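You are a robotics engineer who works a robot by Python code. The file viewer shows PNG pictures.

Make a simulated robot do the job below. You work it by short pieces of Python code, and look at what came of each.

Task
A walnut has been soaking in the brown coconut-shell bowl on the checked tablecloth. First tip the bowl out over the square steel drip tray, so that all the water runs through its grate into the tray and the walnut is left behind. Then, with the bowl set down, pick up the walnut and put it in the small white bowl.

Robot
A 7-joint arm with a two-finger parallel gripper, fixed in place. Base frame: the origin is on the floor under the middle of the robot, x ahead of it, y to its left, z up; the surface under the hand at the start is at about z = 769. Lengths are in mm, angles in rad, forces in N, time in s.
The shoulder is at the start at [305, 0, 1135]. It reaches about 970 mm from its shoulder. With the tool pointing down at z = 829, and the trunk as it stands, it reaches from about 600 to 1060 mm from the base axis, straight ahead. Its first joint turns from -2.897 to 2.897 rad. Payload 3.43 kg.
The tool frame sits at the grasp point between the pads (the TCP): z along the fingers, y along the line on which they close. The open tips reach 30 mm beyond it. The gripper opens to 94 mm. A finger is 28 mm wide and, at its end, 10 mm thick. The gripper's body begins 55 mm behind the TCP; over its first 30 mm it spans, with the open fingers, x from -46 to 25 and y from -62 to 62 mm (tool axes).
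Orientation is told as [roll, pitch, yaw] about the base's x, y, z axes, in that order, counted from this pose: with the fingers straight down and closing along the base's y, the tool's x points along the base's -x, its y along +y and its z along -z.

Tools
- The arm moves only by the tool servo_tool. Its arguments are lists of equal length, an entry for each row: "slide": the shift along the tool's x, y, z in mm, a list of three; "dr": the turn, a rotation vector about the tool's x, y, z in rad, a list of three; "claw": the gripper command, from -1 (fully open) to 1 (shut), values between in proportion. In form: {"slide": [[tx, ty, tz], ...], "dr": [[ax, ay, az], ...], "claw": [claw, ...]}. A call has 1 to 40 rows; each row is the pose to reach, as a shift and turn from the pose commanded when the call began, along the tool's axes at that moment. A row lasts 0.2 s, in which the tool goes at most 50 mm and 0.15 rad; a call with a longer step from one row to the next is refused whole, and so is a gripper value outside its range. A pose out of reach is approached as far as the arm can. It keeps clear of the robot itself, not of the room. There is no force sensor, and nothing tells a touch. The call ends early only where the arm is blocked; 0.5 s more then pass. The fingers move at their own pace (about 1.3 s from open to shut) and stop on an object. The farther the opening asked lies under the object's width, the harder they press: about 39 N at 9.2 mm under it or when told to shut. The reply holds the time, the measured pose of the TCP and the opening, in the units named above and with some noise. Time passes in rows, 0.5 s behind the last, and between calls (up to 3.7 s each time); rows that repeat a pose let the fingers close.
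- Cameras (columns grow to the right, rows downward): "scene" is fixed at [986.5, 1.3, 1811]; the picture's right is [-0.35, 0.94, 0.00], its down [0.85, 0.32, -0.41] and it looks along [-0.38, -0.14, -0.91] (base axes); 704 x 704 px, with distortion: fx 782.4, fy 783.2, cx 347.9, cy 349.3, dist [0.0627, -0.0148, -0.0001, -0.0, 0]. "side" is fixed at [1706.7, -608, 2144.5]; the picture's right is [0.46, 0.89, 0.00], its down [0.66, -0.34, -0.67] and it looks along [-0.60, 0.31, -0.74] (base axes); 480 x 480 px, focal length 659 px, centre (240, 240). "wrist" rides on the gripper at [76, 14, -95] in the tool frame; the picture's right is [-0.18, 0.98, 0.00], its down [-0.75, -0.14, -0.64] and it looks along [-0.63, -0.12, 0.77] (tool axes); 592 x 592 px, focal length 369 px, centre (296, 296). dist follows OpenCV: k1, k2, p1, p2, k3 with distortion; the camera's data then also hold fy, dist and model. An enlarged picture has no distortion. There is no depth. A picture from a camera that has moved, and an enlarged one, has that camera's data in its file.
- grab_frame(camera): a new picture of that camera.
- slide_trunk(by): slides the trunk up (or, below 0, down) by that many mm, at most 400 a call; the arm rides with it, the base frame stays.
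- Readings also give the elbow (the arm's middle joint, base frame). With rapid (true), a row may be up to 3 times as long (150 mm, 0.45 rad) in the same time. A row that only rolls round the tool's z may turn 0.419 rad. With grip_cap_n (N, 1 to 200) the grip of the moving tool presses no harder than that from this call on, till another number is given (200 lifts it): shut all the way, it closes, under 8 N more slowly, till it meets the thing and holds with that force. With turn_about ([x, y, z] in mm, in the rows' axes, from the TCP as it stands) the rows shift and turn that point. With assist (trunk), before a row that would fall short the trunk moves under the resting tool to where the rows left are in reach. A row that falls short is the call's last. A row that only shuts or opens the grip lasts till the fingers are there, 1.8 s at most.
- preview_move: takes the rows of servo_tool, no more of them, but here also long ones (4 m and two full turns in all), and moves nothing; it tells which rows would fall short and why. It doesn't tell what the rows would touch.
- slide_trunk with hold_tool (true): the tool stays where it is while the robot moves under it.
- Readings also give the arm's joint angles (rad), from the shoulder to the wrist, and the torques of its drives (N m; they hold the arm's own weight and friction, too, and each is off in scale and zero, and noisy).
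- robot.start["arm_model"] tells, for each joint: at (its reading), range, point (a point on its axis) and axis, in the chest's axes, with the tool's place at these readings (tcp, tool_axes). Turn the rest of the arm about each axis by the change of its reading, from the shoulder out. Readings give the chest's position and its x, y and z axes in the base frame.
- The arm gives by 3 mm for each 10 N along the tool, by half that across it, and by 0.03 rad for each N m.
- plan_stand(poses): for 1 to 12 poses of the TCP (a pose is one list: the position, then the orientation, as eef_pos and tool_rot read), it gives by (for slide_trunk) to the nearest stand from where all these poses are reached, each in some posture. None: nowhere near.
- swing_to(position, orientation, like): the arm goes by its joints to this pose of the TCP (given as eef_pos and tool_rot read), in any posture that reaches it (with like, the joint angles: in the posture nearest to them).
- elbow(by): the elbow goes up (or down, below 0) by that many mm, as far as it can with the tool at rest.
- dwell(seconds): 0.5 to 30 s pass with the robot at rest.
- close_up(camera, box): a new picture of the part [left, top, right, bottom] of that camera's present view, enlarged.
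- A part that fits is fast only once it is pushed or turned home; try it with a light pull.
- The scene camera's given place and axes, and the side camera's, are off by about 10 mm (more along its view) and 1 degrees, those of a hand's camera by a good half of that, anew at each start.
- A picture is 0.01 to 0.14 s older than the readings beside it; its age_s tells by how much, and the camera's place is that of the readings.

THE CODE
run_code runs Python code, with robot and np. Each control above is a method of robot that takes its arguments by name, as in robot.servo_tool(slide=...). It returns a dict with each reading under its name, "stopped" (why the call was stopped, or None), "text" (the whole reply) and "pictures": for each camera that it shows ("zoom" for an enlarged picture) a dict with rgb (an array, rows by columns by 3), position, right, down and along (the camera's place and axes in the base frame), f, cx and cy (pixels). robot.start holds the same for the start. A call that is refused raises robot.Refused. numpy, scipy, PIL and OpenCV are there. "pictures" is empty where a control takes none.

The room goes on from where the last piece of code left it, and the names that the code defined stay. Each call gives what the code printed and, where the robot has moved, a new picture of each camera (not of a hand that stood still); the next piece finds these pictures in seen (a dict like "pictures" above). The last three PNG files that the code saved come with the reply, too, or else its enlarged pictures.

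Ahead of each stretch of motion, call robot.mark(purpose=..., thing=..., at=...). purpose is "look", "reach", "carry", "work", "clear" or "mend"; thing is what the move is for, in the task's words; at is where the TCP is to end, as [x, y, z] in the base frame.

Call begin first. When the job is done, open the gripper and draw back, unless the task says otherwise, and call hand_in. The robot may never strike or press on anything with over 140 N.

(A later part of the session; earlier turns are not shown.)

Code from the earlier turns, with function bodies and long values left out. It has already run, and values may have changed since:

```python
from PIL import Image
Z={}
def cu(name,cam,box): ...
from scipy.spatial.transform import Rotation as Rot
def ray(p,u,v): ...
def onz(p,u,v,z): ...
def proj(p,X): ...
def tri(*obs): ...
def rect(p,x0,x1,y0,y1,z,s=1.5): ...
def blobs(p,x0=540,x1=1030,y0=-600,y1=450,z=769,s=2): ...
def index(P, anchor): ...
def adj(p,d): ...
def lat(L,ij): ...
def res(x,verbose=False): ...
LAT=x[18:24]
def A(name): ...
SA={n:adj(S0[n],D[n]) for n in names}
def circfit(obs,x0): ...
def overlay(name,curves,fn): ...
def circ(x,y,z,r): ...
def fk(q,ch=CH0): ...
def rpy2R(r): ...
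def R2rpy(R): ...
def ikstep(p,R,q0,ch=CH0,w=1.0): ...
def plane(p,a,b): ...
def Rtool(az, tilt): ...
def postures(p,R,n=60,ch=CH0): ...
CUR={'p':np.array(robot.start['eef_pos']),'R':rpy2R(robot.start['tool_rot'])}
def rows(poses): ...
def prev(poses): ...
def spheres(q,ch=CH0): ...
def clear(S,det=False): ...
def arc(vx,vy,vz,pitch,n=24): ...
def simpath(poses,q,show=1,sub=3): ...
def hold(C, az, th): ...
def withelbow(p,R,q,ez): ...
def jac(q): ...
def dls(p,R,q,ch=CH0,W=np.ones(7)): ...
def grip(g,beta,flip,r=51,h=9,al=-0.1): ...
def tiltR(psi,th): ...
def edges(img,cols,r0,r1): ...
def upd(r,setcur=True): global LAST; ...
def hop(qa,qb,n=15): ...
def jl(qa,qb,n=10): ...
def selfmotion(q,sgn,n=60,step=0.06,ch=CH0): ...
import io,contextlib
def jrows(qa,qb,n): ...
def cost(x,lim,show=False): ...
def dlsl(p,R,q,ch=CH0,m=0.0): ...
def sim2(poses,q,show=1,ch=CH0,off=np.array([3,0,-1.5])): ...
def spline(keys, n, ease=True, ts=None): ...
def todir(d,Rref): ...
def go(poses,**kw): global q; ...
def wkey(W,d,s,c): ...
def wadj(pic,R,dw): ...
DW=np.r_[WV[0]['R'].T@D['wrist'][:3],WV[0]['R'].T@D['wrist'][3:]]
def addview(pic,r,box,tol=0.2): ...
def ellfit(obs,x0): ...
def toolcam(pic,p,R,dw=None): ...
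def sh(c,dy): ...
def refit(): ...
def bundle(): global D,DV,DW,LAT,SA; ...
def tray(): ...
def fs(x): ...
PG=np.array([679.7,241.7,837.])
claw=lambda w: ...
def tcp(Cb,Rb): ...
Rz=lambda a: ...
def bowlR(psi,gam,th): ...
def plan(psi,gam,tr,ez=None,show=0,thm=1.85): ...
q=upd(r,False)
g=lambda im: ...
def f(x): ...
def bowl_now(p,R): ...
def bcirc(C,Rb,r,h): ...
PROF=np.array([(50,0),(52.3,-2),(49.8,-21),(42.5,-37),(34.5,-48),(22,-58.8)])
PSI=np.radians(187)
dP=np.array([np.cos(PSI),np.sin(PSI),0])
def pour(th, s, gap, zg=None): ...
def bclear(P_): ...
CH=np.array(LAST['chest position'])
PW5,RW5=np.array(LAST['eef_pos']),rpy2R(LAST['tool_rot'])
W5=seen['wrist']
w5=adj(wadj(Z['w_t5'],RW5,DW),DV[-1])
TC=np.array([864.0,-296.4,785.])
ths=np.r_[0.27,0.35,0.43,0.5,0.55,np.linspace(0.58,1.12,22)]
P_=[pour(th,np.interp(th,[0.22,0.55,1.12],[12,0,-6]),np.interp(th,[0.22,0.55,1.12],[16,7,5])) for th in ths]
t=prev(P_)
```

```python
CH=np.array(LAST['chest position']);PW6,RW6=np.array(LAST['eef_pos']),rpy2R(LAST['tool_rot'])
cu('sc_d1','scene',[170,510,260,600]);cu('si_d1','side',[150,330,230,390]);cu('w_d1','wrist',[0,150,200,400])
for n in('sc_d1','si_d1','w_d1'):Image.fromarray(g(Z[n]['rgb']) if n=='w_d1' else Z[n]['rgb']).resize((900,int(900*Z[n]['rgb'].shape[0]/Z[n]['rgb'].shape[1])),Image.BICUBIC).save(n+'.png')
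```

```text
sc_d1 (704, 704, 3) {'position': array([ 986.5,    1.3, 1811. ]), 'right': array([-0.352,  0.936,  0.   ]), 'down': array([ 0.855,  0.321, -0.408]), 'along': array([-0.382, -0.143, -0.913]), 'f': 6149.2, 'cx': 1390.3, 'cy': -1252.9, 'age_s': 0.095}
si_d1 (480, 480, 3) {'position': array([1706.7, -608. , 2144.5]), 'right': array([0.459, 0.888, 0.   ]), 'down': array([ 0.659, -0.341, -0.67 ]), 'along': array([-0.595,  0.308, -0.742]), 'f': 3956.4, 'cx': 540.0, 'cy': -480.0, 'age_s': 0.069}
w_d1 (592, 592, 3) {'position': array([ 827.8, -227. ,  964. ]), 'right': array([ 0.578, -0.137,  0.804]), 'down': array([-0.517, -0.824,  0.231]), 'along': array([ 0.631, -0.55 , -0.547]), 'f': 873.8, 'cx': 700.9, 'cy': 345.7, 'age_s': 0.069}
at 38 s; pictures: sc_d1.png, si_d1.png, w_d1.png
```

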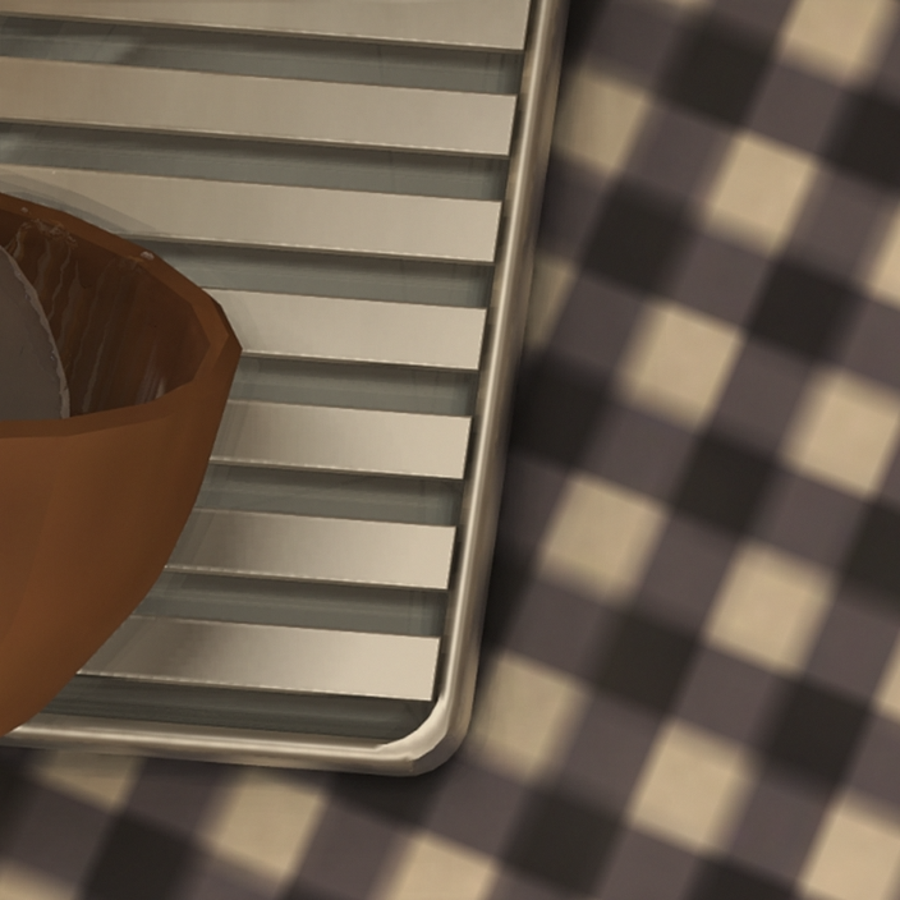

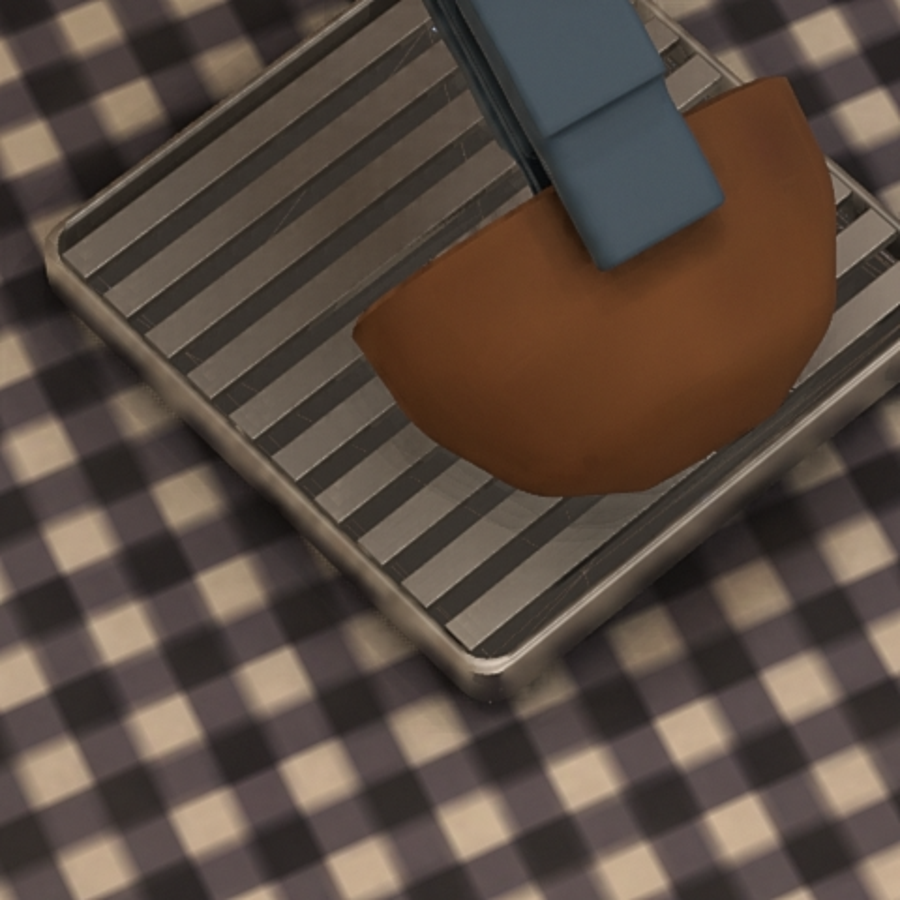

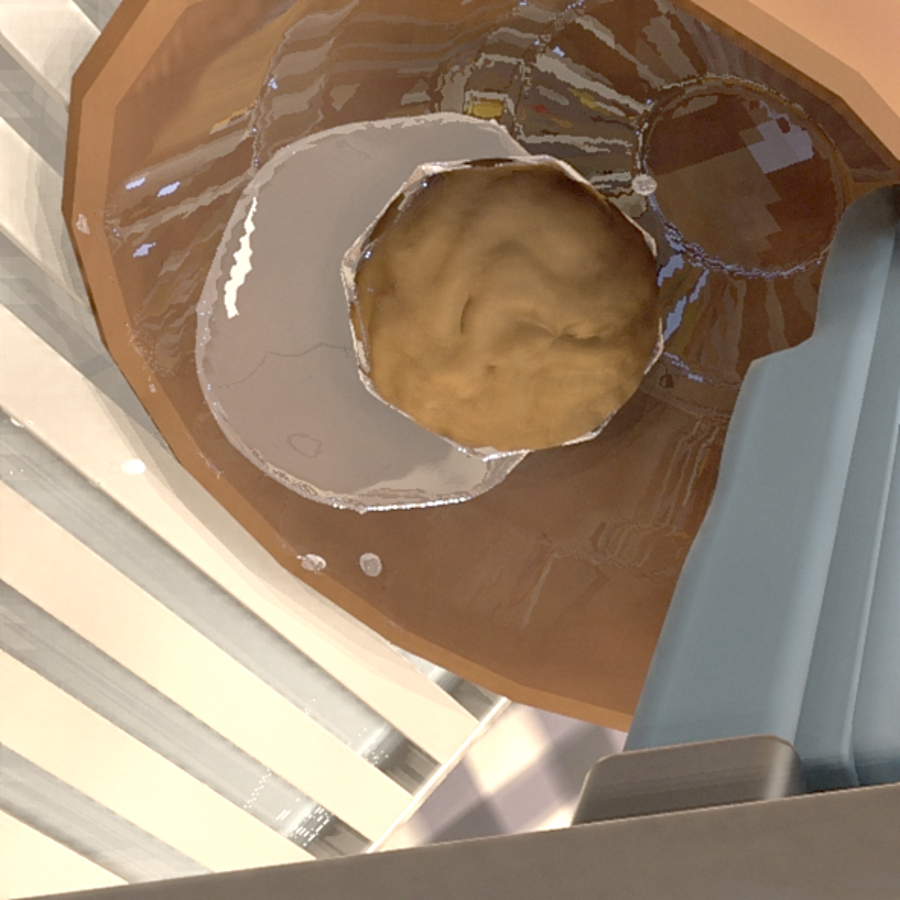

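```python
ths=np.linspace(1.12,1.45,17)[1:]
P_=[pour(th,np.interp(th,[1.12,1.45],[-6,-22]),np.interp(th,[1.12,1.45],[5,3])) for th in ths]
t=prev(P_);Q=sim2(P_,q,5,CH)
if 'every row' in t:
    robot.mark(purpose='work',thing='tip the brown bowl out over the drip tray',at=P_[-1][0].round().tolist())
    go(P_);cu('w_p2','wrist',[0,80,320,400]);cu('si_p2','side',[140,295,250,405]);cu('sc_p2','scene',[80,440,250,610])
    Image.fromarray(g(Z['w_p2']['rgb'])).resize((900,900),Image.BICUBIC).save('w_p2.png')
```

```text
every row is in reach
1 [ 900. -294.  895.] [ 1.43  1.07 -1.83  1.47  0.96 -0.31  1.73] e 0.0 [ 391. -340. 1124.] left 51
6 [ 895. -294.  895.] [ 1.47  1.03 -1.84  1.46  0.94 -0.19  1.69] e 0.1 [ 377. -335. 1111.] left 50
11 [ 890. -295.  894.] [ 1.5   1.01 -1.88  1.45  0.94 -0.06  1.67] e 0.1 [ 368. -331. 1102.] left 50
16 [ 885. -296.  893.] [ 1.51  0.99 -1.92  1.42  0.94  0.1   1.66] e 0.1 [ 362. -328. 1096.] left 50
{'stopped': None, 't': 41.5, 'eef_pos': [889.6, -296.2, 892.6], 'tool_rot': [1.294, 0.026, -1.449], 'width': 8.7, 'joint angles': [1.501, 0.993, -1.909, 1.417, 0.949, 0.094, 1.653], 'elbow': [361.1, -324.8, 1097.5], 'chest position': [307.9, -0.2, 1326.3]}
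err [ 1.291 -0.641  1.523] [ 0.005  0.004 -0.001]
w_p2 (592, 592, 3) {'position': array([ 793.1, -231. ,  934.4]), 'right': array([ 0.291, -0.172,  0.941]), 'down': array([-0.558, -0.829,  0.021]), 'along': array([ 0.777, -0.532, -0.338]), 'f': 682.7, 'cx': 547.6, 'cy': 399.6, 'age_s': 0.082}
si_p2 (480, 480, 3) {'position': array([1706.7, -608. , 2144.5]), 'right': array([0.459, 0.888, 0.   ]), 'down': array([ 0.659, -0.341, -0.67 ]), 'along': array([-0.595,  0.308, -0.742]), 'f': 2877.4, 'cx': 436.4, 'cy': -240.0, 'age_s': 0.071}
sc_p2 (704, 704, 3) {'position': array([ 986.5,    1.3, 1811. ]), 'right': array([-0.352,  0.936,  0.   ]), 'down': array([ 0.855,  0.321, -0.408]), 'along': array([-0.382, -0.143, -0.913]), 'f': 3265.9, 'cx': 1109.6, 'cy': -375.1, 'age_s': 0.09}
at 42 s; pictures: scene, wrist, side, si_p2.png, sc_p2.png, w_p2.png
```

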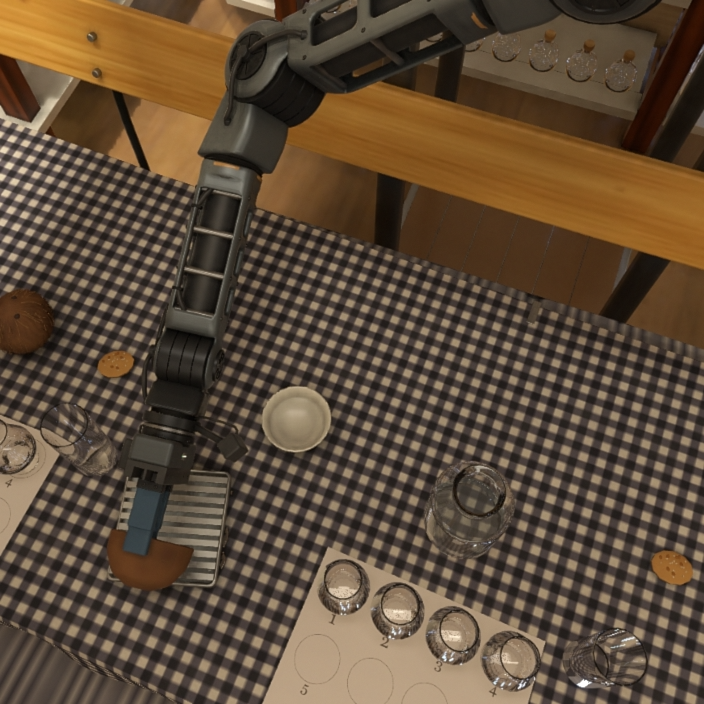

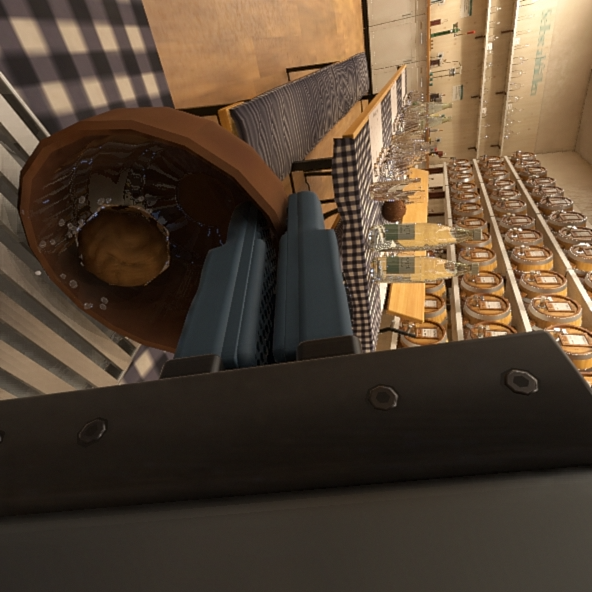

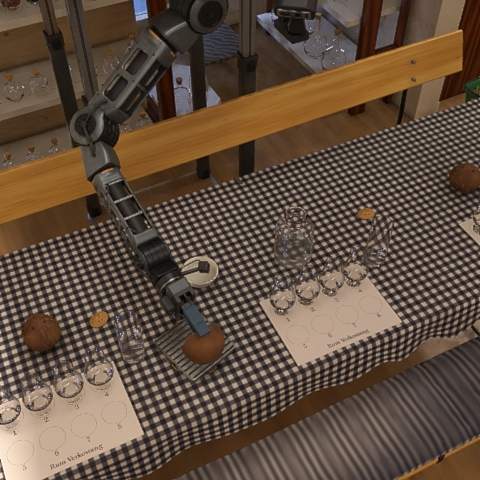

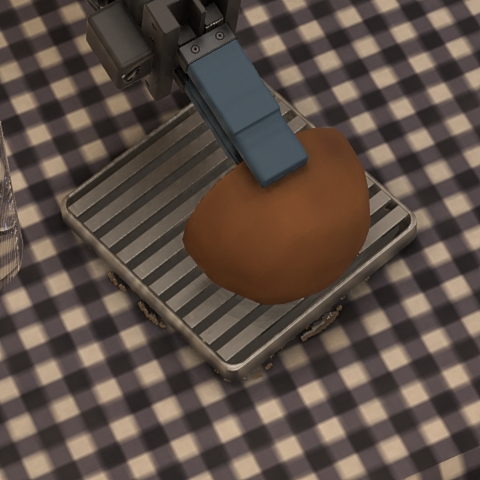

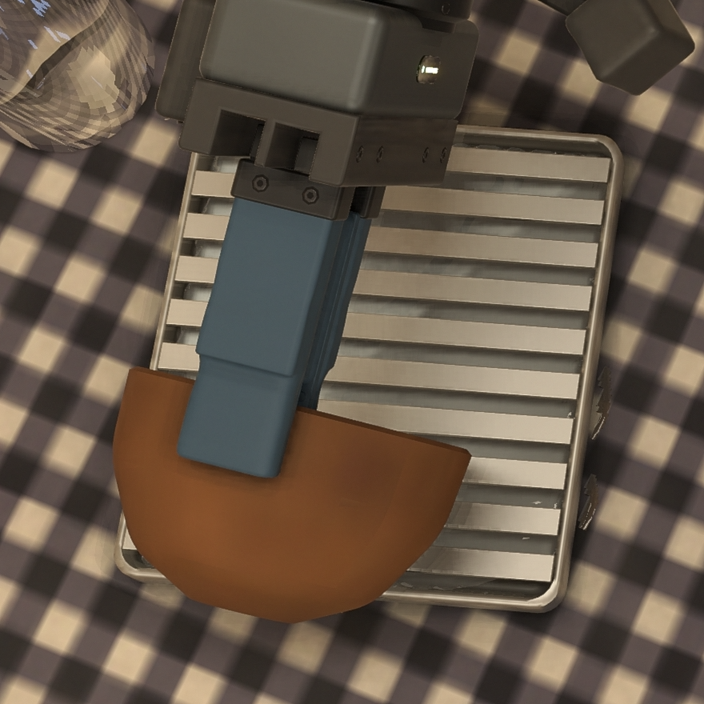

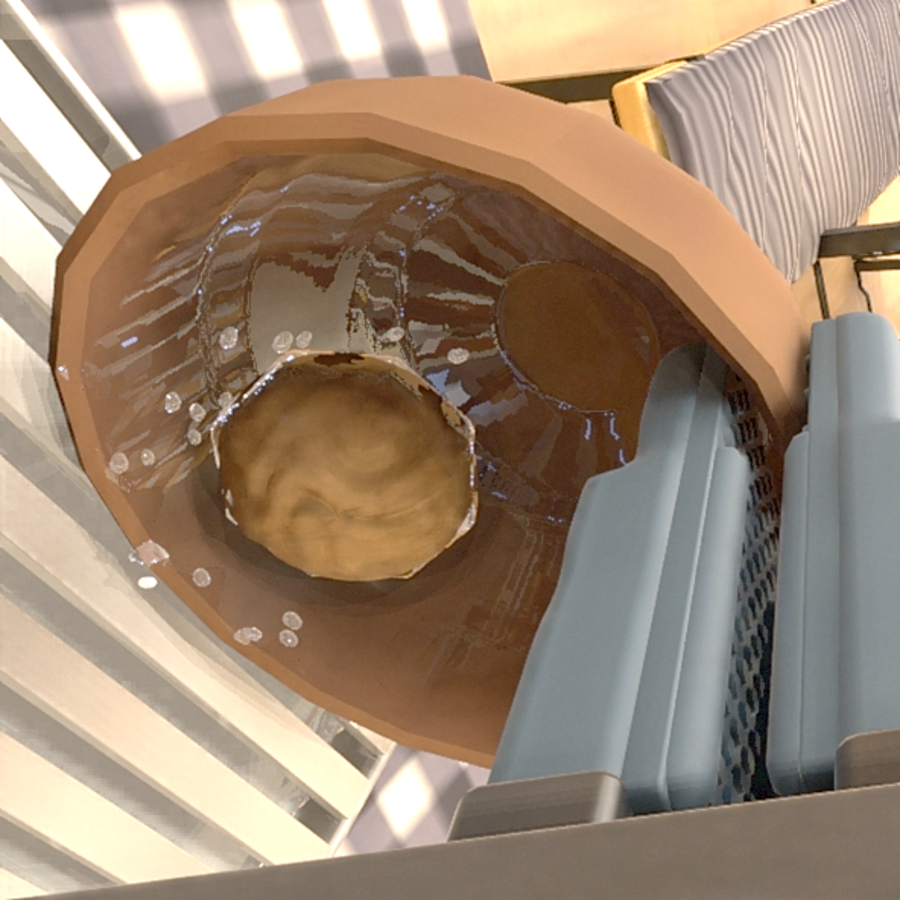

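```python
CH=np.array(LAST['chest position'])
ths=np.linspace(1.45,1.80,20)[1:];ss=np.interp(np.arange(1,20),[0,1,2,3,4,5,6,19],[-22,-25,-31,-38,-44,-48,-50,-52])
P_=[pour(th,s,np.interp(th,[1.45,1.55],[3,1.0])) for th,s in zip(ths,ss)]
t=prev(P_);Q=sim2(P_,q,5,CH);print(clear(spheres(Q[-1],CH),True))
if 'every row' in t:
    robot.mark(purpose='work',thing='tip the brown bowl out over the drip tray',at=P_[-1][0].round().tolist())
    go(P_);cu('w_p3','wrist',[0,80,320,400]);cu('si_p3','side',[140,295,250,405]);cu('sc_p3','scene',[80,440,250,610])
    Image.fromarray(g(Z['w_p3']['rgb'])).resize((900,900),Image.BICUBIC).save('w_p3.png')
```

```text
every row is in reach
1 [ 886. -295.  892.] [ 1.51  0.99 -1.92  1.41  0.95  0.13  1.65] e 0.1 [ 364. -327. 1096.] left 50
6 [ 902. -293.  890.] [ 1.44  0.98 -1.92  1.32  0.93  0.27  1.68] e 0.1 [ 384. -319. 1091.] left 48
11 [ 894. -294.  889.] [ 1.45  0.95 -1.95  1.28  0.91  0.4   1.69] e 0.1 [ 380. -314. 1083.] left 50
16 [ 886. -295.  886.] [ 1.45  0.93 -1.96  1.23  0.88  0.53  1.71] e 0.1 [ 379. -307. 1074.] table 41
19 [ 881. -296.  885.] [ 1.45  0.91 -1.97  1.19  0.86  0.61  1.72] e 0.1 [ 380. -302. 1068.] table 34
{'carafe': np.float64(216.50652176758035), 'tall': np.float64(428.508691920149), 'left': np.float64(49.316056742634515), 't1': np.float64(140.3118873977131), 't2': np.float64(206.7426074806407), 't3': np.float64(273.5380416144291), 't4': np.float64(342.6276541768089), 'white': np.float64(45.11085168424064), 'coco': np.float64(182.071482703129), 'table': np.float64(34.167818920280524)}
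{'stopped': None, 't': 50.4, 'eef_pos': [885.0, -296.9, 884.8], 'tool_rot': [1.647, 0.023, -1.437], 'width': 8.7, 'joint angles': [1.438, 0.909, -1.957, 1.189, 0.853, 0.613, 1.728], 'elbow': [384.2, -299.5, 1068.0], 'chest position': [307.8, -0.1, 1326.3]}
err [ 0.765 -0.84   1.731] [0.003 0.001 0.004]
w_p3 (592, 592, 3) {'position': array([ 778.8, -232.8,  894.1]), 'right': array([-0.048, -0.214,  0.976]), 'down': array([-0.525, -0.826, -0.206]), 'along': array([ 0.85 , -0.522, -0.072]), 'f': 682.7, 'cx': 547.6, 'cy': 399.6, 'age_s': 0.078}
si_p3 (480, 480, 3) {'position': array([1706.7, -608. , 2144.5]), 'right': array([0.459, 0.888, 0.   ]), 'down': array([ 0.659, -0.341, -0.67 ]), 'along': array([-0.595,  0.308, -0.742]), 'f': 2877.4, 'cx': 436.4, 'cy': -240.0, 'age_s': 0.077}
sc_p3 (704, 704, 3) {'position': array([ 986.5,    1.3, 1811. ]), 'right': array([-0.352,  0.936,  0.   ]), 'down': array([ 0.855,  0.321, -0.408]), 'along': array([-0.382, -0.143, -0.913]), 'f': 3265.9, 'cx': 1109.6, 'cy': -375.1, 'age_s': 0.069}
at 51 s; pictures: scene, wrist, side, si_p3.png, sc_p3.png, w_p3.png
```

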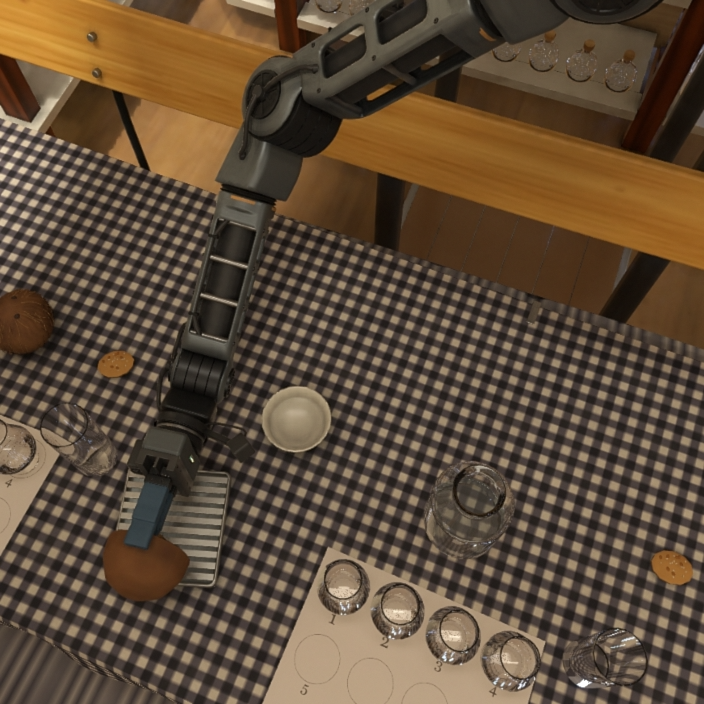

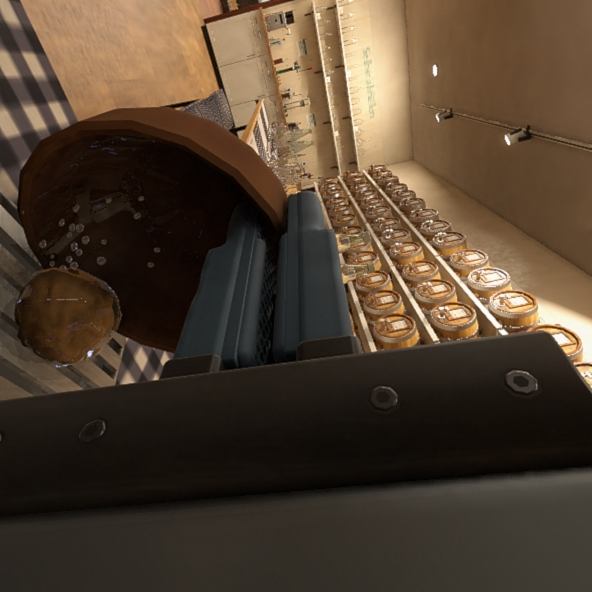

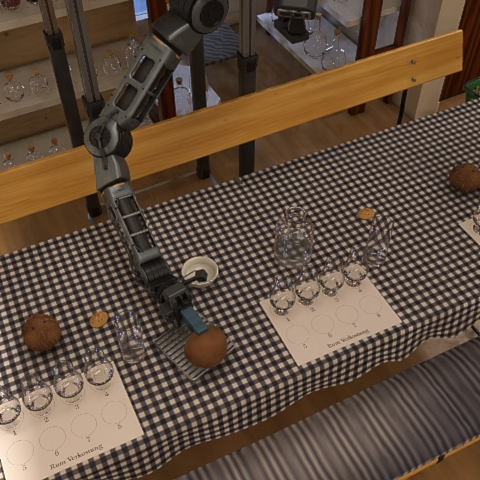

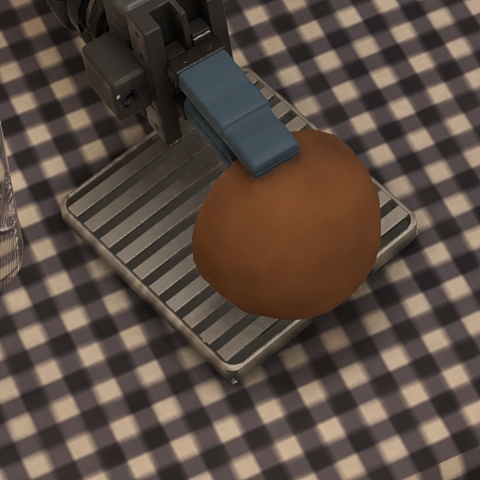

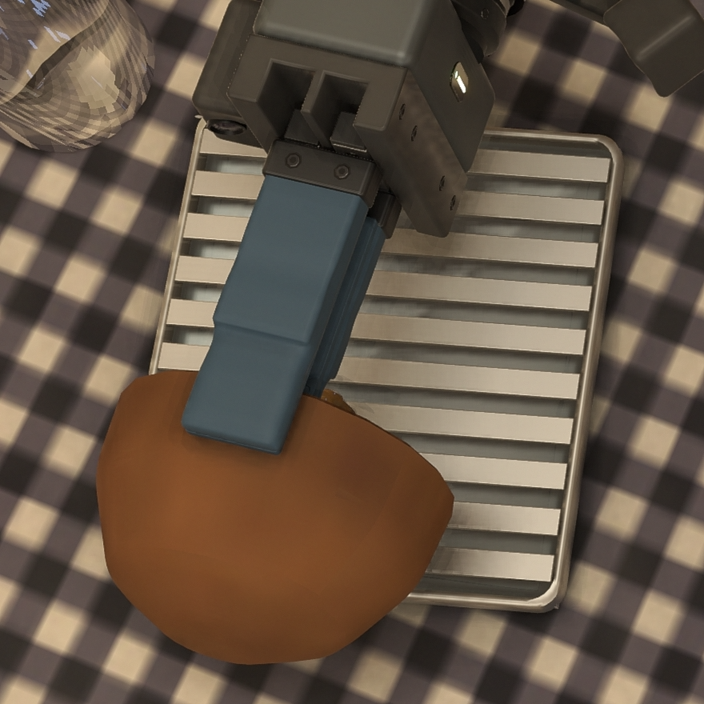

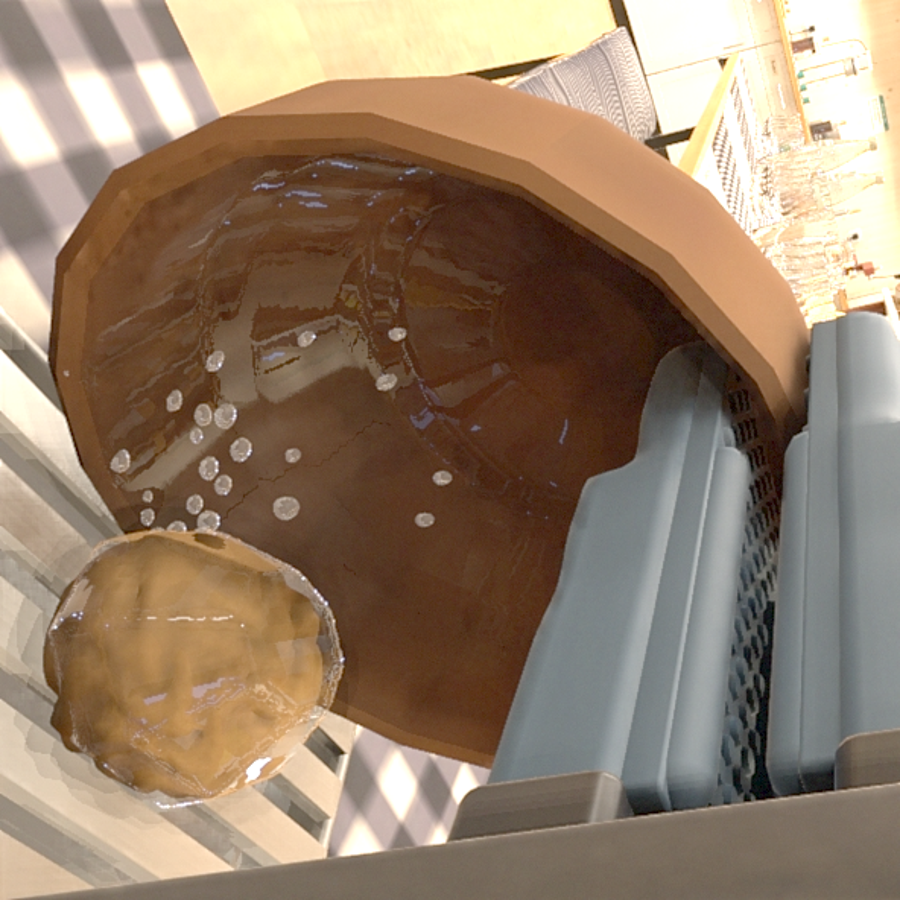

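```python
CH=np.array(LAST['chest position']);PW7,RW7=np.array(LAST['eef_pos']),rpy2R(LAST['tool_rot'])
w7=wadj(Z['w_p3'],RW7,DW);WN=onz(w7,193*592/900,668*592/900,802);print('walnut',WN,(WN-TC)@dP)
def shell_clear(p,R):
    C_,R_=bowl_now(p,R);v=R_.T@(WN-C_);r,h=np.hypot(v[0],v[1]),v[2]
    pr=np.vstack([np.linspace(PROF[i],PROF[i+1],8) for i in range(len(PROF)-1)]+[np.linspace(PROF[-1],[0,-58.8],6),[[47.5,0]]])
    return np.hypot(pr[:,0]-r,pr[:,1]-h).min()-19
# bowl-centre keys with tilt and yaw
def bk(C_,th,yaw): return np.r_[C_,th,yaw]
Y0=(PSI+np.pi-np.pi/2+np.pi)%(2*np.pi)-np.pi
cen=lambda th,s,gap:bowl_now(*pour(th,s,gap)[:2])[0]
KB=np.array([bk(cen(1.8,-52,1),1.8,Y0),bk(cen(1.55,-55,35),1.55,Y0),bk(cen(0.85,-15,90),0.85,Y0),bk([815,-215,985],0.15,-1.15),bk([722,15,1026],0,-0.42),bk([683,180,1000],0,-0.03),bk([679.7,191.6,900],0,0),bk([679.7,191.8,840],0,0)])
from scipy.interpolate import PchipInterpolator
tk=np.array([0,4,9.5,15.5,22,28,33,37.]);f=PchipInterpolator(np.r_[-2,tk,39],np.vstack([KB[0],KB,KB[-1]]))
P_=[]
for k in f(np.arange(1,38)):
    P_.append((*tcp(k[:3],Rz(k[4]-Y0)@tiltR(PSI,k[3])@Rz(Y0)),1))
def steps(P_):
    pp=[(CUR['p'],CUR['R'])]+[x[:2] for x in P_]
    return np.array([[np.linalg.norm(b[0]-a[0]),Rot.from_matrix(a[1].T@b[1]).magnitude()] for a,b in zip(pp,pp[1:])])
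print(steps(P_).max(0),[round(shell_clear(p,R)) for p,R,c in P_[:10]],round(shell_clear(PW7,RW7)))
t=prev(P_);Q=sim2(P_,q,3,CH);print(bclear(P_),{k:round(float(v)) for k,v in clear(np.vstack([spheres(x,CH)[:-1] for x in Q]),True).items()})
```

```text
walnut [ 899.622 -300.3    802.   ] -34.88127767406975
[49.848  0.149] [0, 1, 5, 10, 14, 23, 34, 43, 53, 61] 1
every row is in reach
1 [ 885. -296.  889.] [ 1.45  0.92 -1.96  1.22  0.86  0.57  1.72] e 0.0 [ 379. -305. 1071.] table 40
4 [ 908. -293.  924.] [ 1.47  0.99 -1.86  1.4   0.95  0.16  1.65] e 0.0 [ 376. -325. 1097.] left 51
7 [ 923. -291.  957.] [ 1.42  1.06 -1.7   1.53  0.97 -0.4   1.7 ] e 0.0 [ 396. -341. 1128.] left 73
10 [ 934. -288.  981.] [ 1.25  1.29 -1.7   1.46  1.21 -0.79  1.75] e 0.0 [ 463. -354. 1211.] left 118
13 [ 901. -251.  994.] [ 1.12  1.43 -1.74  1.43  1.44 -1.16  1.68] e 0.0 [ 515. -341. 1265.] left 168
16 [ 849. -185. 1006.] [ 1.06  1.51 -1.8   1.59  1.51 -1.37  1.68] e 0.0 [ 536. -331. 1294.] t1 179
19 [ 793.  -65. 1026.] [ 0.95  1.56 -1.81  1.87  1.51 -1.46  1.71] e 0.0 [ 572. -305. 1314.] carafe 152
22 [ 741.   60. 1037.] [ 0.73  1.57 -1.81  2.04  1.5  -1.51  1.76] e 0.0 [ 632. -240. 1320.] carafe 140
25 [ 704.  167. 1030.] [ 0.48  1.54 -1.81  2.06  1.47 -1.52  1.78] e 0.0 [ 680. -153. 1308.] carafe 145
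28 [ 684.  230. 1011.] [ 0.32  1.51 -1.83  2.01  1.44 -1.52  1.76] e 0.0 [ 699.  -89. 1292.] carafe 152
31 [680. 240. 955.] [ 0.28  1.43 -1.91  1.95  1.34 -1.46  1.75] e 0.0 [ 698.  -74. 1259.] carafe 114
34 [679. 242. 892.] [ 0.25  1.35 -1.99  1.86  1.25 -1.4   1.73] e 0.0 [ 692.  -63. 1222.] carafe 81
37 [679. 242. 851.] [ 0.24  1.29 -2.04  1.79  1.19 -1.35  1.71] e 0.1 [ 686.  -56. 1199.] carafe 71
{'carafe': 26, 'tall': 75, 'left': 82, 't1': 93, 't2': 116, 't3': 123, 't4': 102, 'white': 145, 'coco': 298, 'table': 11} {'carafe': 71, 'tall': 77, 'left': 49, 't1': 136, 't2': 182, 't3': 160, 't4': 130, 'white': 51, 'coco': 183, 'table': 40}
at 51 s; pictures: scene, wrist, side
```

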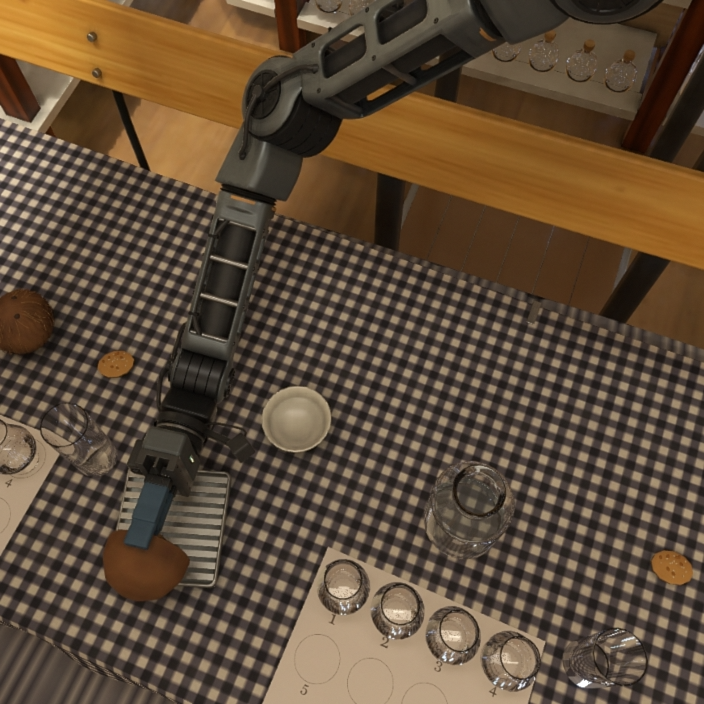

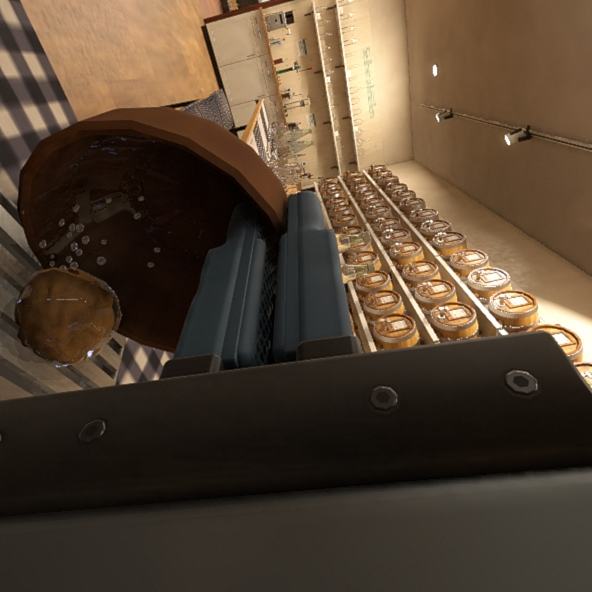

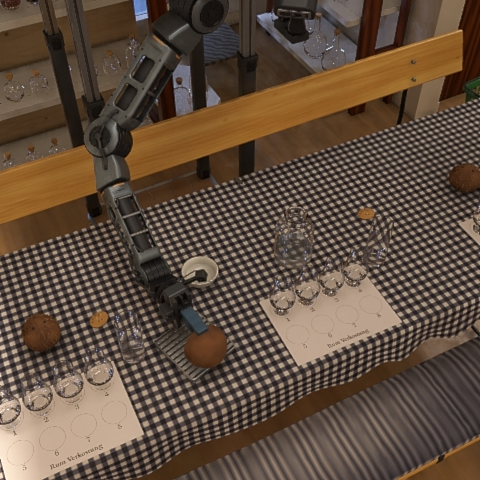

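```python
KB=np.array([bk(cen(1.8,-52,1),1.8,Y0),bk(cen(1.78,-62,5),1.78,Y0),bk(cen(1.55,-62,38),1.55,Y0),bk(cen(0.85,-15,90),0.85,Y0),bk([815,-215,990],0.15,-1.15),bk([722,15,1033],0,-0.42),bk([683,184,1005],0,-0.03),bk([679.7,191.6,900],0,0),bk([679.7,191.8,838],0,0)])
tk=np.array([0,2,5.5,11.2,17.5,24.2,30.4,35.6,40.]);f=PchipInterpolator(np.r_[-2,tk,42],np.vstack([KB[0],KB,KB[-1]]))
P_=[(*tcp(k[:3],Rz(k[4]-Y0)@tiltR(PSI,k[3])@Rz(Y0)),1) for k in f(np.arange(1,41))]
st=steps(P_).max(0);print(st,[round(shell_clear(p,R)) for p,R,c in P_[:10]],bclear(P_))
t=prev(P_)
if 'every row' in t and st[0]<50 and st[1]<0.15:
    robot.mark(purpose='carry',thing='brown coconut-shell bowl',at=PG.tolist())
    go(P_);cu('w_s','wrist',[0,80,310,390]);cu('si_n','side',[160,305,235,380]);cu('sc_n','scene',[100,455,240,595])
```

```text
[48.619  0.142] [4, 9, 10, 12, 15, 18, 23, 31, 39, 47] {'carafe': 27, 'tall': 75, 'left': 84, 't1': 98, 't2': 121, 't3': 123, 't4': 102, 'white': 150, 'coco': 299, 'table': 9}
every row is in reach
{'stopped': None, 't': 59.8, 'eef_pos': [682.0, 242.4, 849.0], 'tool_rot': [-0.149, 0.004, -0.021], 'width': 8.7, 'joint angles': [0.237, 1.292, -2.044, 1.78, 1.196, -1.339, 1.7], 'elbow': [683.3, -58.7, 1200.1], 'chest position': [306.7, 0.1, 1326.4]}
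err [0.172 0.489 1.276] [ 0.004  0.001 -0.   ]
w_s (592, 592, 3) {'position': array([607.2, 271. , 940.3]), 'right': array([ 0.201,  0.969, -0.147]), 'down': array([ 0.756, -0.058,  0.651]), 'along': array([ 0.622, -0.242, -0.744]), 'f': 704.7, 'cx': 565.3, 'cy': 412.5, 'age_s': 0.089}
si_n (480, 480, 3) {'position': array([1706.7, -608. , 2144.5]), 'right': array([0.459, 0.888, 0.   ]), 'down': array([ 0.659, -0.341, -0.67 ]), 'along': array([-0.595,  0.308, -0.742]), 'f': 4220.1, 'cx': 512.0, 'cy': -416.0, 'age_s': 0.089}
sc_n (704, 704, 3) {'position': array([ 986.5,    1.3, 1811. ]), 'right': array([-0.352,  0.936,  0.   ]), 'down': array([ 0.855,  0.321, -0.408]), 'along': array([-0.382, -0.143, -0.913]), 'f': 3962.4, 'cx': 1246.4, 'cy': -530.8, 'age_s': 0.081}
at 60 s; pictures: scene, wrist, side, w_s.png, si_n.png, sc_n.png
```

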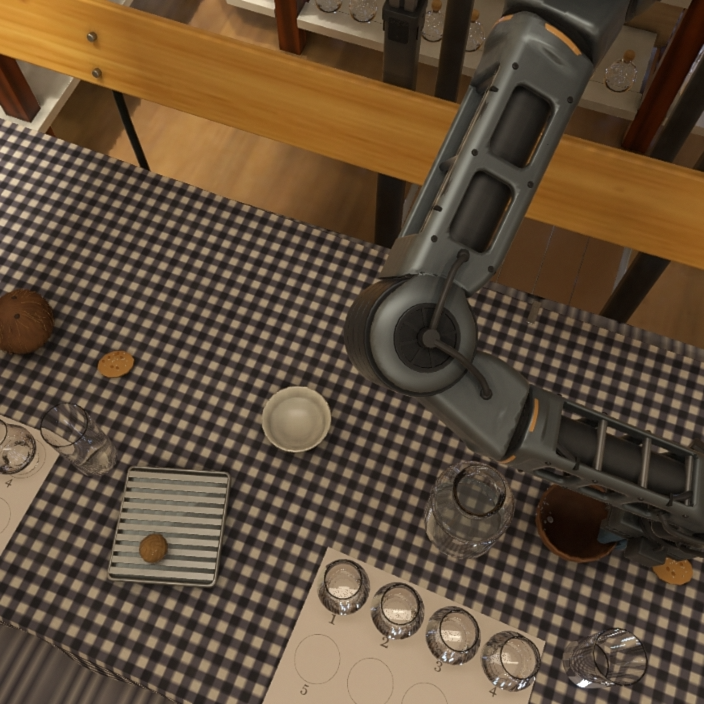

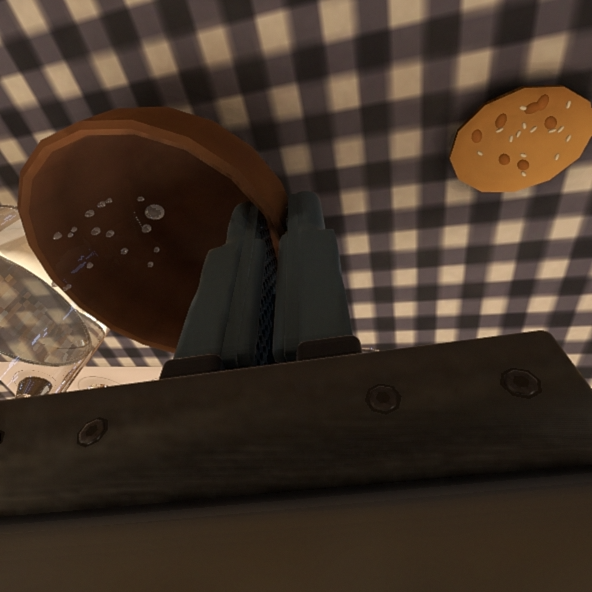

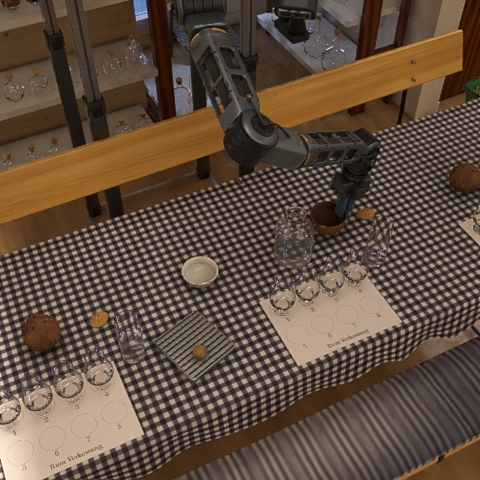

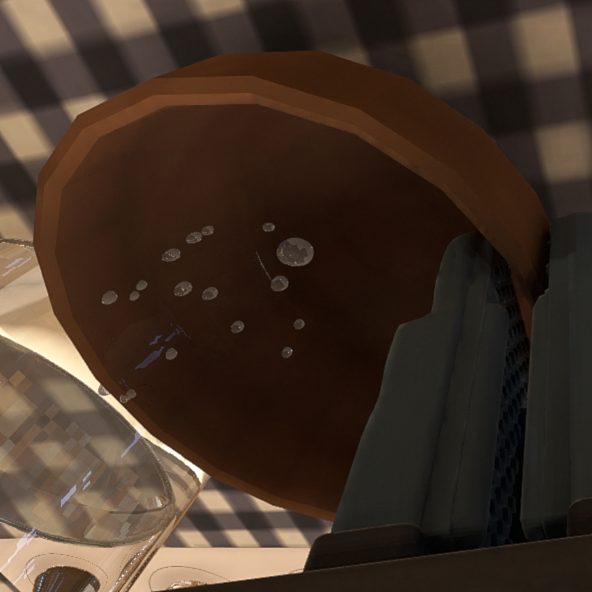

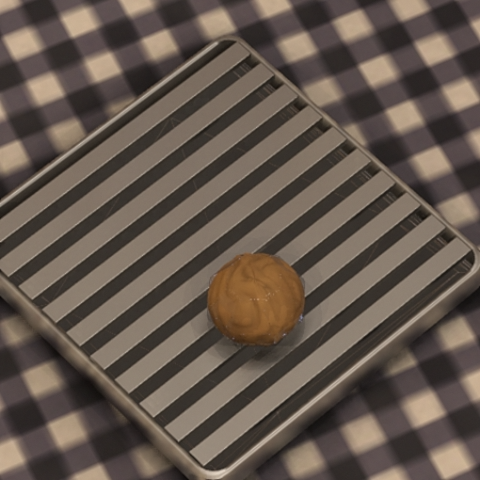

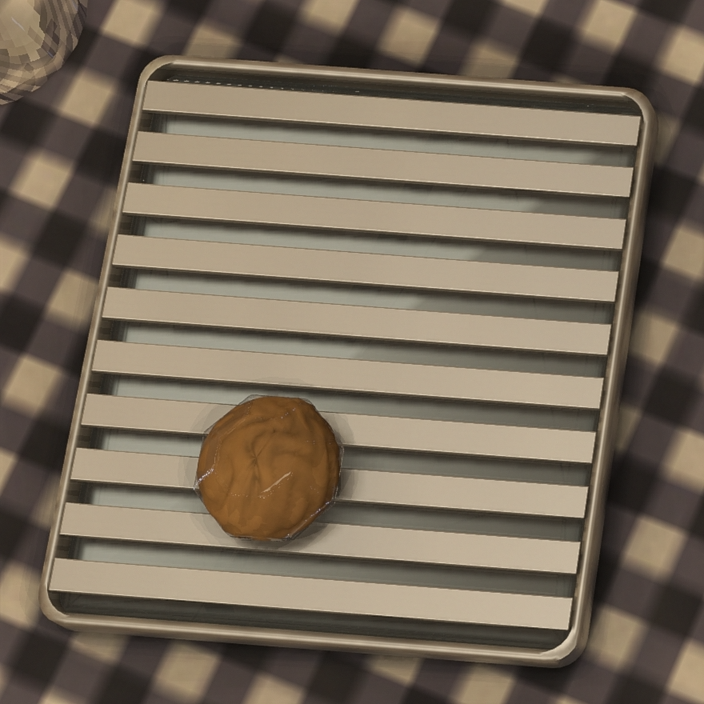

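```python
CH=np.array(LAST['chest position'])
WN,e=tri((A('sc_n'),269,468),(A('si_n'),256,299));print(WN,e,[onz(A('sc_n'),u,v,WN[2]) for u,v in[(196,475),(342,462),(272,396),(268,540)]])
print('white',circfit([(A('sc_white'),[(145,345),(178,243),(255,175),(358,153),(460,180),(530,255),(552,345),(530,435),(445,510),(345,535),(240,508),(165,430)]),
 (A('si_white'),[(130,235),(160,175),(240,146),(320,172),(349,228),(320,287),(240,315),(160,292)]),(SA['wrist'],[(225,90),(277,31),(329,85),(278,147)])],[666,-192,797,48]))
print('white floor',circfit([(A('sc_white'),[(260,380),(355,295),(453,380),(355,475)]),(A('si_white'),[(190,270),(242,232),(293,265)])],[670,-192,775,20]))
p0,R0=CUR['p'].copy(),CUR['R']
robot.mark(purpose='carry',thing='brown coconut-shell bowl',at=(p0-[0,0,11]).round().tolist())
go([(p0-[0,0,z],R0,1) for z in (5,9,11.2)]);print(LAST['joint torques'])
robot.mark(purpose='clear',thing='brown coconut-shell bowl',at=(p0-[0,0,11]).round().tolist())
go([(CUR['p'],R0,claw(28))]);cu('w_s2','wrist',[0,80,310,390]);
```

```text
[ 900.806 -297.955  801.6  ] [np.float64(0.2), np.float64(0.2)] [array([ 908.867, -314.609,  801.6  ]), array([ 892.715, -281.422,  801.6  ]), array([ 884.096, -305.567,  801.6  ]), array([ 916.849, -290.239,  801.6  ])]
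white (array([ 675.152, -194.087,  803.413,   47.697]), np.float64(1.7610619119417876))
white floor (array([ 675.169, -193.642,  773.396,   22.908]), np.float64(0.45761864982043576))
{'stopped': None, 't': 60.6, 'eef_pos': [682.1, 242.2, 839.1], 'tool_rot': [-0.153, 0.005, -0.018], 'width': 8.7, 'joint angles': [0.234, 1.276, -2.051, 1.761, 1.183, -1.333, 1.695], 'elbow': [683.4, -56.2, 1191.7], 'chest position': [306.6, 0.1, 1326.5]}
err [0.272 0.289 2.576] [-0.     0.002  0.003]
[-0.09, 18.22, 7.7, 1.67, -0.02, -0.13, 0.01]
{'stopped': None, 't': 61.6, 'eef_pos': [681.7, 242.1, 836.3], 'tool_rot': [-0.155, 0.005, -0.018], 'width': 27.8, 'joint angles': [0.23, 1.272, -2.053, 1.758, 1.183, -1.333, 1.695], 'elbow': [683.9, -52.3, 1193.7], 'chest position': [306.6, 0.1, 1326.4]}
err [-0.128  0.189 -0.224] [-0.002  0.002  0.003]
w_s2 (592, 592, 3) {'position': array([607.1, 272.2, 929.5]), 'right': array([ 0.201,  0.968, -0.152]), 'down': array([ 0.757, -0.055,  0.651]), 'along': array([ 0.622, -0.246, -0.744]), 'f': 704.7, 'cx': 565.3, 'cy': 412.5, 'age_s': 0.084}
at 62 s; pictures: scene, wrist, side, w_s2.png
```

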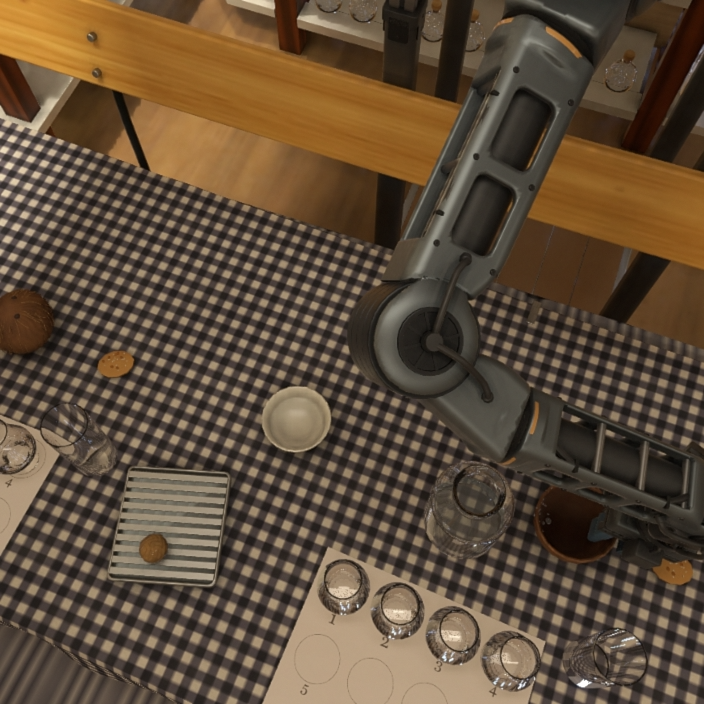

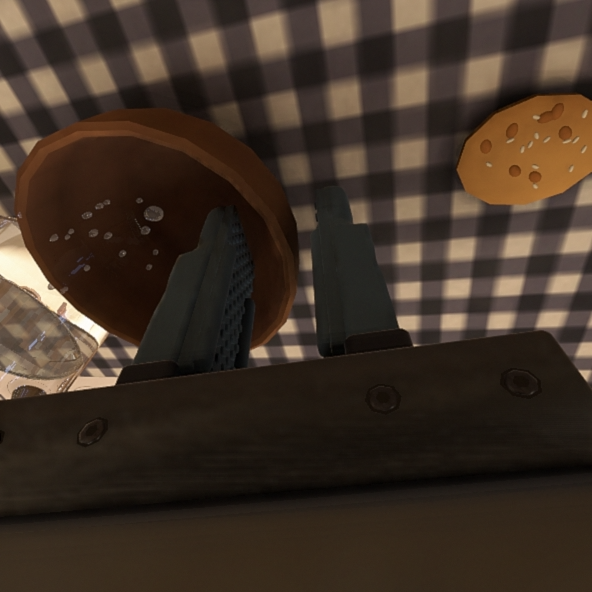

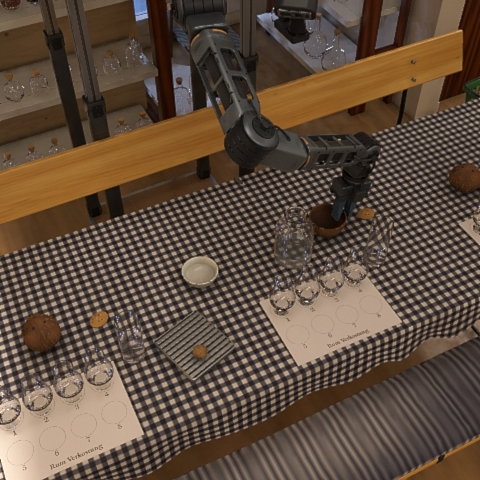

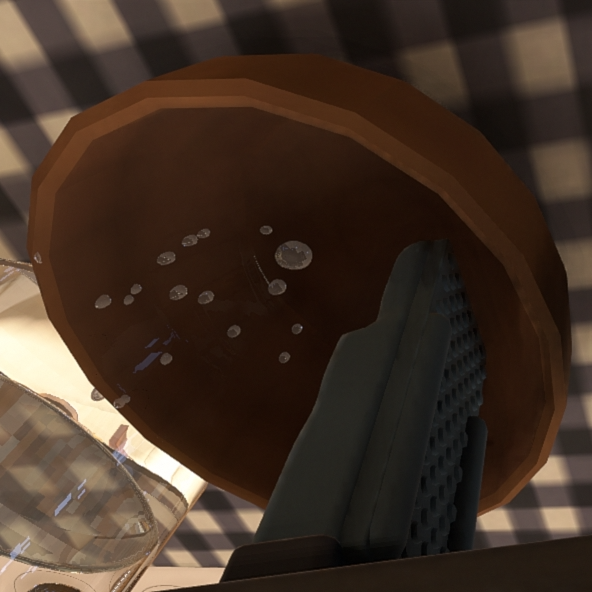

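```python
CH=np.array(LAST['chest position'])
RN=Rz(-0.7)@Rtool(np.pi/2,0);HOV=np.array([WN[0],WN[1],880.])
p0,R0=CUR['p'].copy(),CUR['R']
K=[(p0,R0,claw(28)),(p0-R0[:,2]*45,R0,claw(28)),(np.array([690,205,990.]),Rz(-0.05)@Rtool(np.pi/2,-0.1),claw(40)),(np.array([750,30,1015.]),Rz(-0.3)@Rtool(np.pi/2,-0.03),claw(60)),(np.array([860,-235,965.]),Rz(-0.65)@Rtool(np.pi/2,0),claw(60)),(HOV,RN,claw(60))]
P_=spline(K,25);st=steps(P_).max(0);t=prev(P_);Q=sim2(P_,q,4,CH);cl=clear(np.vstack([spheres(x,CH) for x in Q]),True);print(st,{k:round(float(v)) for k,v in cl.items()})
if 'every row' in t and st[0]<50 and min(cl.values())>30:
    robot.mark(purpose='reach',thing='walnut',at=[round(WN[0]),round(WN[1]),823])
    go(P_);cu('w_n','wrist',[180,100,380,300])
```

```text
every row is in reach
1 [679. 246. 854.] [ 0.23  1.29 -2.03  1.78  1.2  -1.35  1.71] e 0.0 [ 685.  -53. 1200.] carafe 75
5 [683. 228. 962.] [ 0.33  1.44 -1.9   1.98  1.34 -1.45  1.74] e 0.0 [ 693.  -92. 1263.] carafe 109
9 [ 709.  133. 1009.] [ 0.61  1.52 -1.85  2.11  1.39 -1.42  1.67] e 0.0 [ 655. -200. 1297.] carafe 119
13 [ 764.  -15. 1015.] [ 0.93  1.56 -1.85  2.02  1.43 -1.35  1.47] e 0.0 [ 575. -301. 1311.] carafe 123
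17 [ 819. -155.  993.] [ 1.08  1.53 -1.86  1.73  1.48 -1.3   1.23] e 0.0 [ 527. -337. 1300.] t1 155
21 [ 867. -252.  953.] [ 1.06  1.46 -1.87  1.37  1.51 -1.26  1.  ] e 0.0 [ 534. -329. 1270.] left 135
25 [ 898. -298.  882.] [ 0.94  1.33 -1.87  0.99  1.52 -1.19  0.8 ] e 0.0 [ 565. -291. 1221.] left 64
[40.905  0.059] {'carafe': 49, 'tall': 78, 'left': 64, 't1': 100, 't2': 120, 't3': 135, 't4': 132, 'white': 181, 'coco': 281, 'table': 55}
{'stopped': None, 't': 67.7, 'eef_pos': [901.5, -297.6, 879.8], 'tool_rot': [-0.001, 0.005, -0.703], 'width': 60.2, 'joint angles': [0.934, 1.328, -1.862, 0.981, 1.525, -1.197, 0.792], 'elbow': [565.1, -289.0, 1220.4], 'chest position': [307.2, -0.4, 1327.9]}
err [ 0.694  0.355 -0.2  ] [ 0.002  0.004 -0.003]
w_n (592, 592, 3) {'position': array([ 851.8, -238.2,  977. ]), 'right': array([0.775, 0.631, 0.   ]), 'down': array([ 0.486, -0.597,  0.638]), 'along': array([ 0.403, -0.495, -0.77 ]), 'f': 1092.3, 'cx': 343.4, 'cy': 580.2, 'age_s': 0.068}
at 68 s; pictures: scene, wrist, side, w_n.png
```

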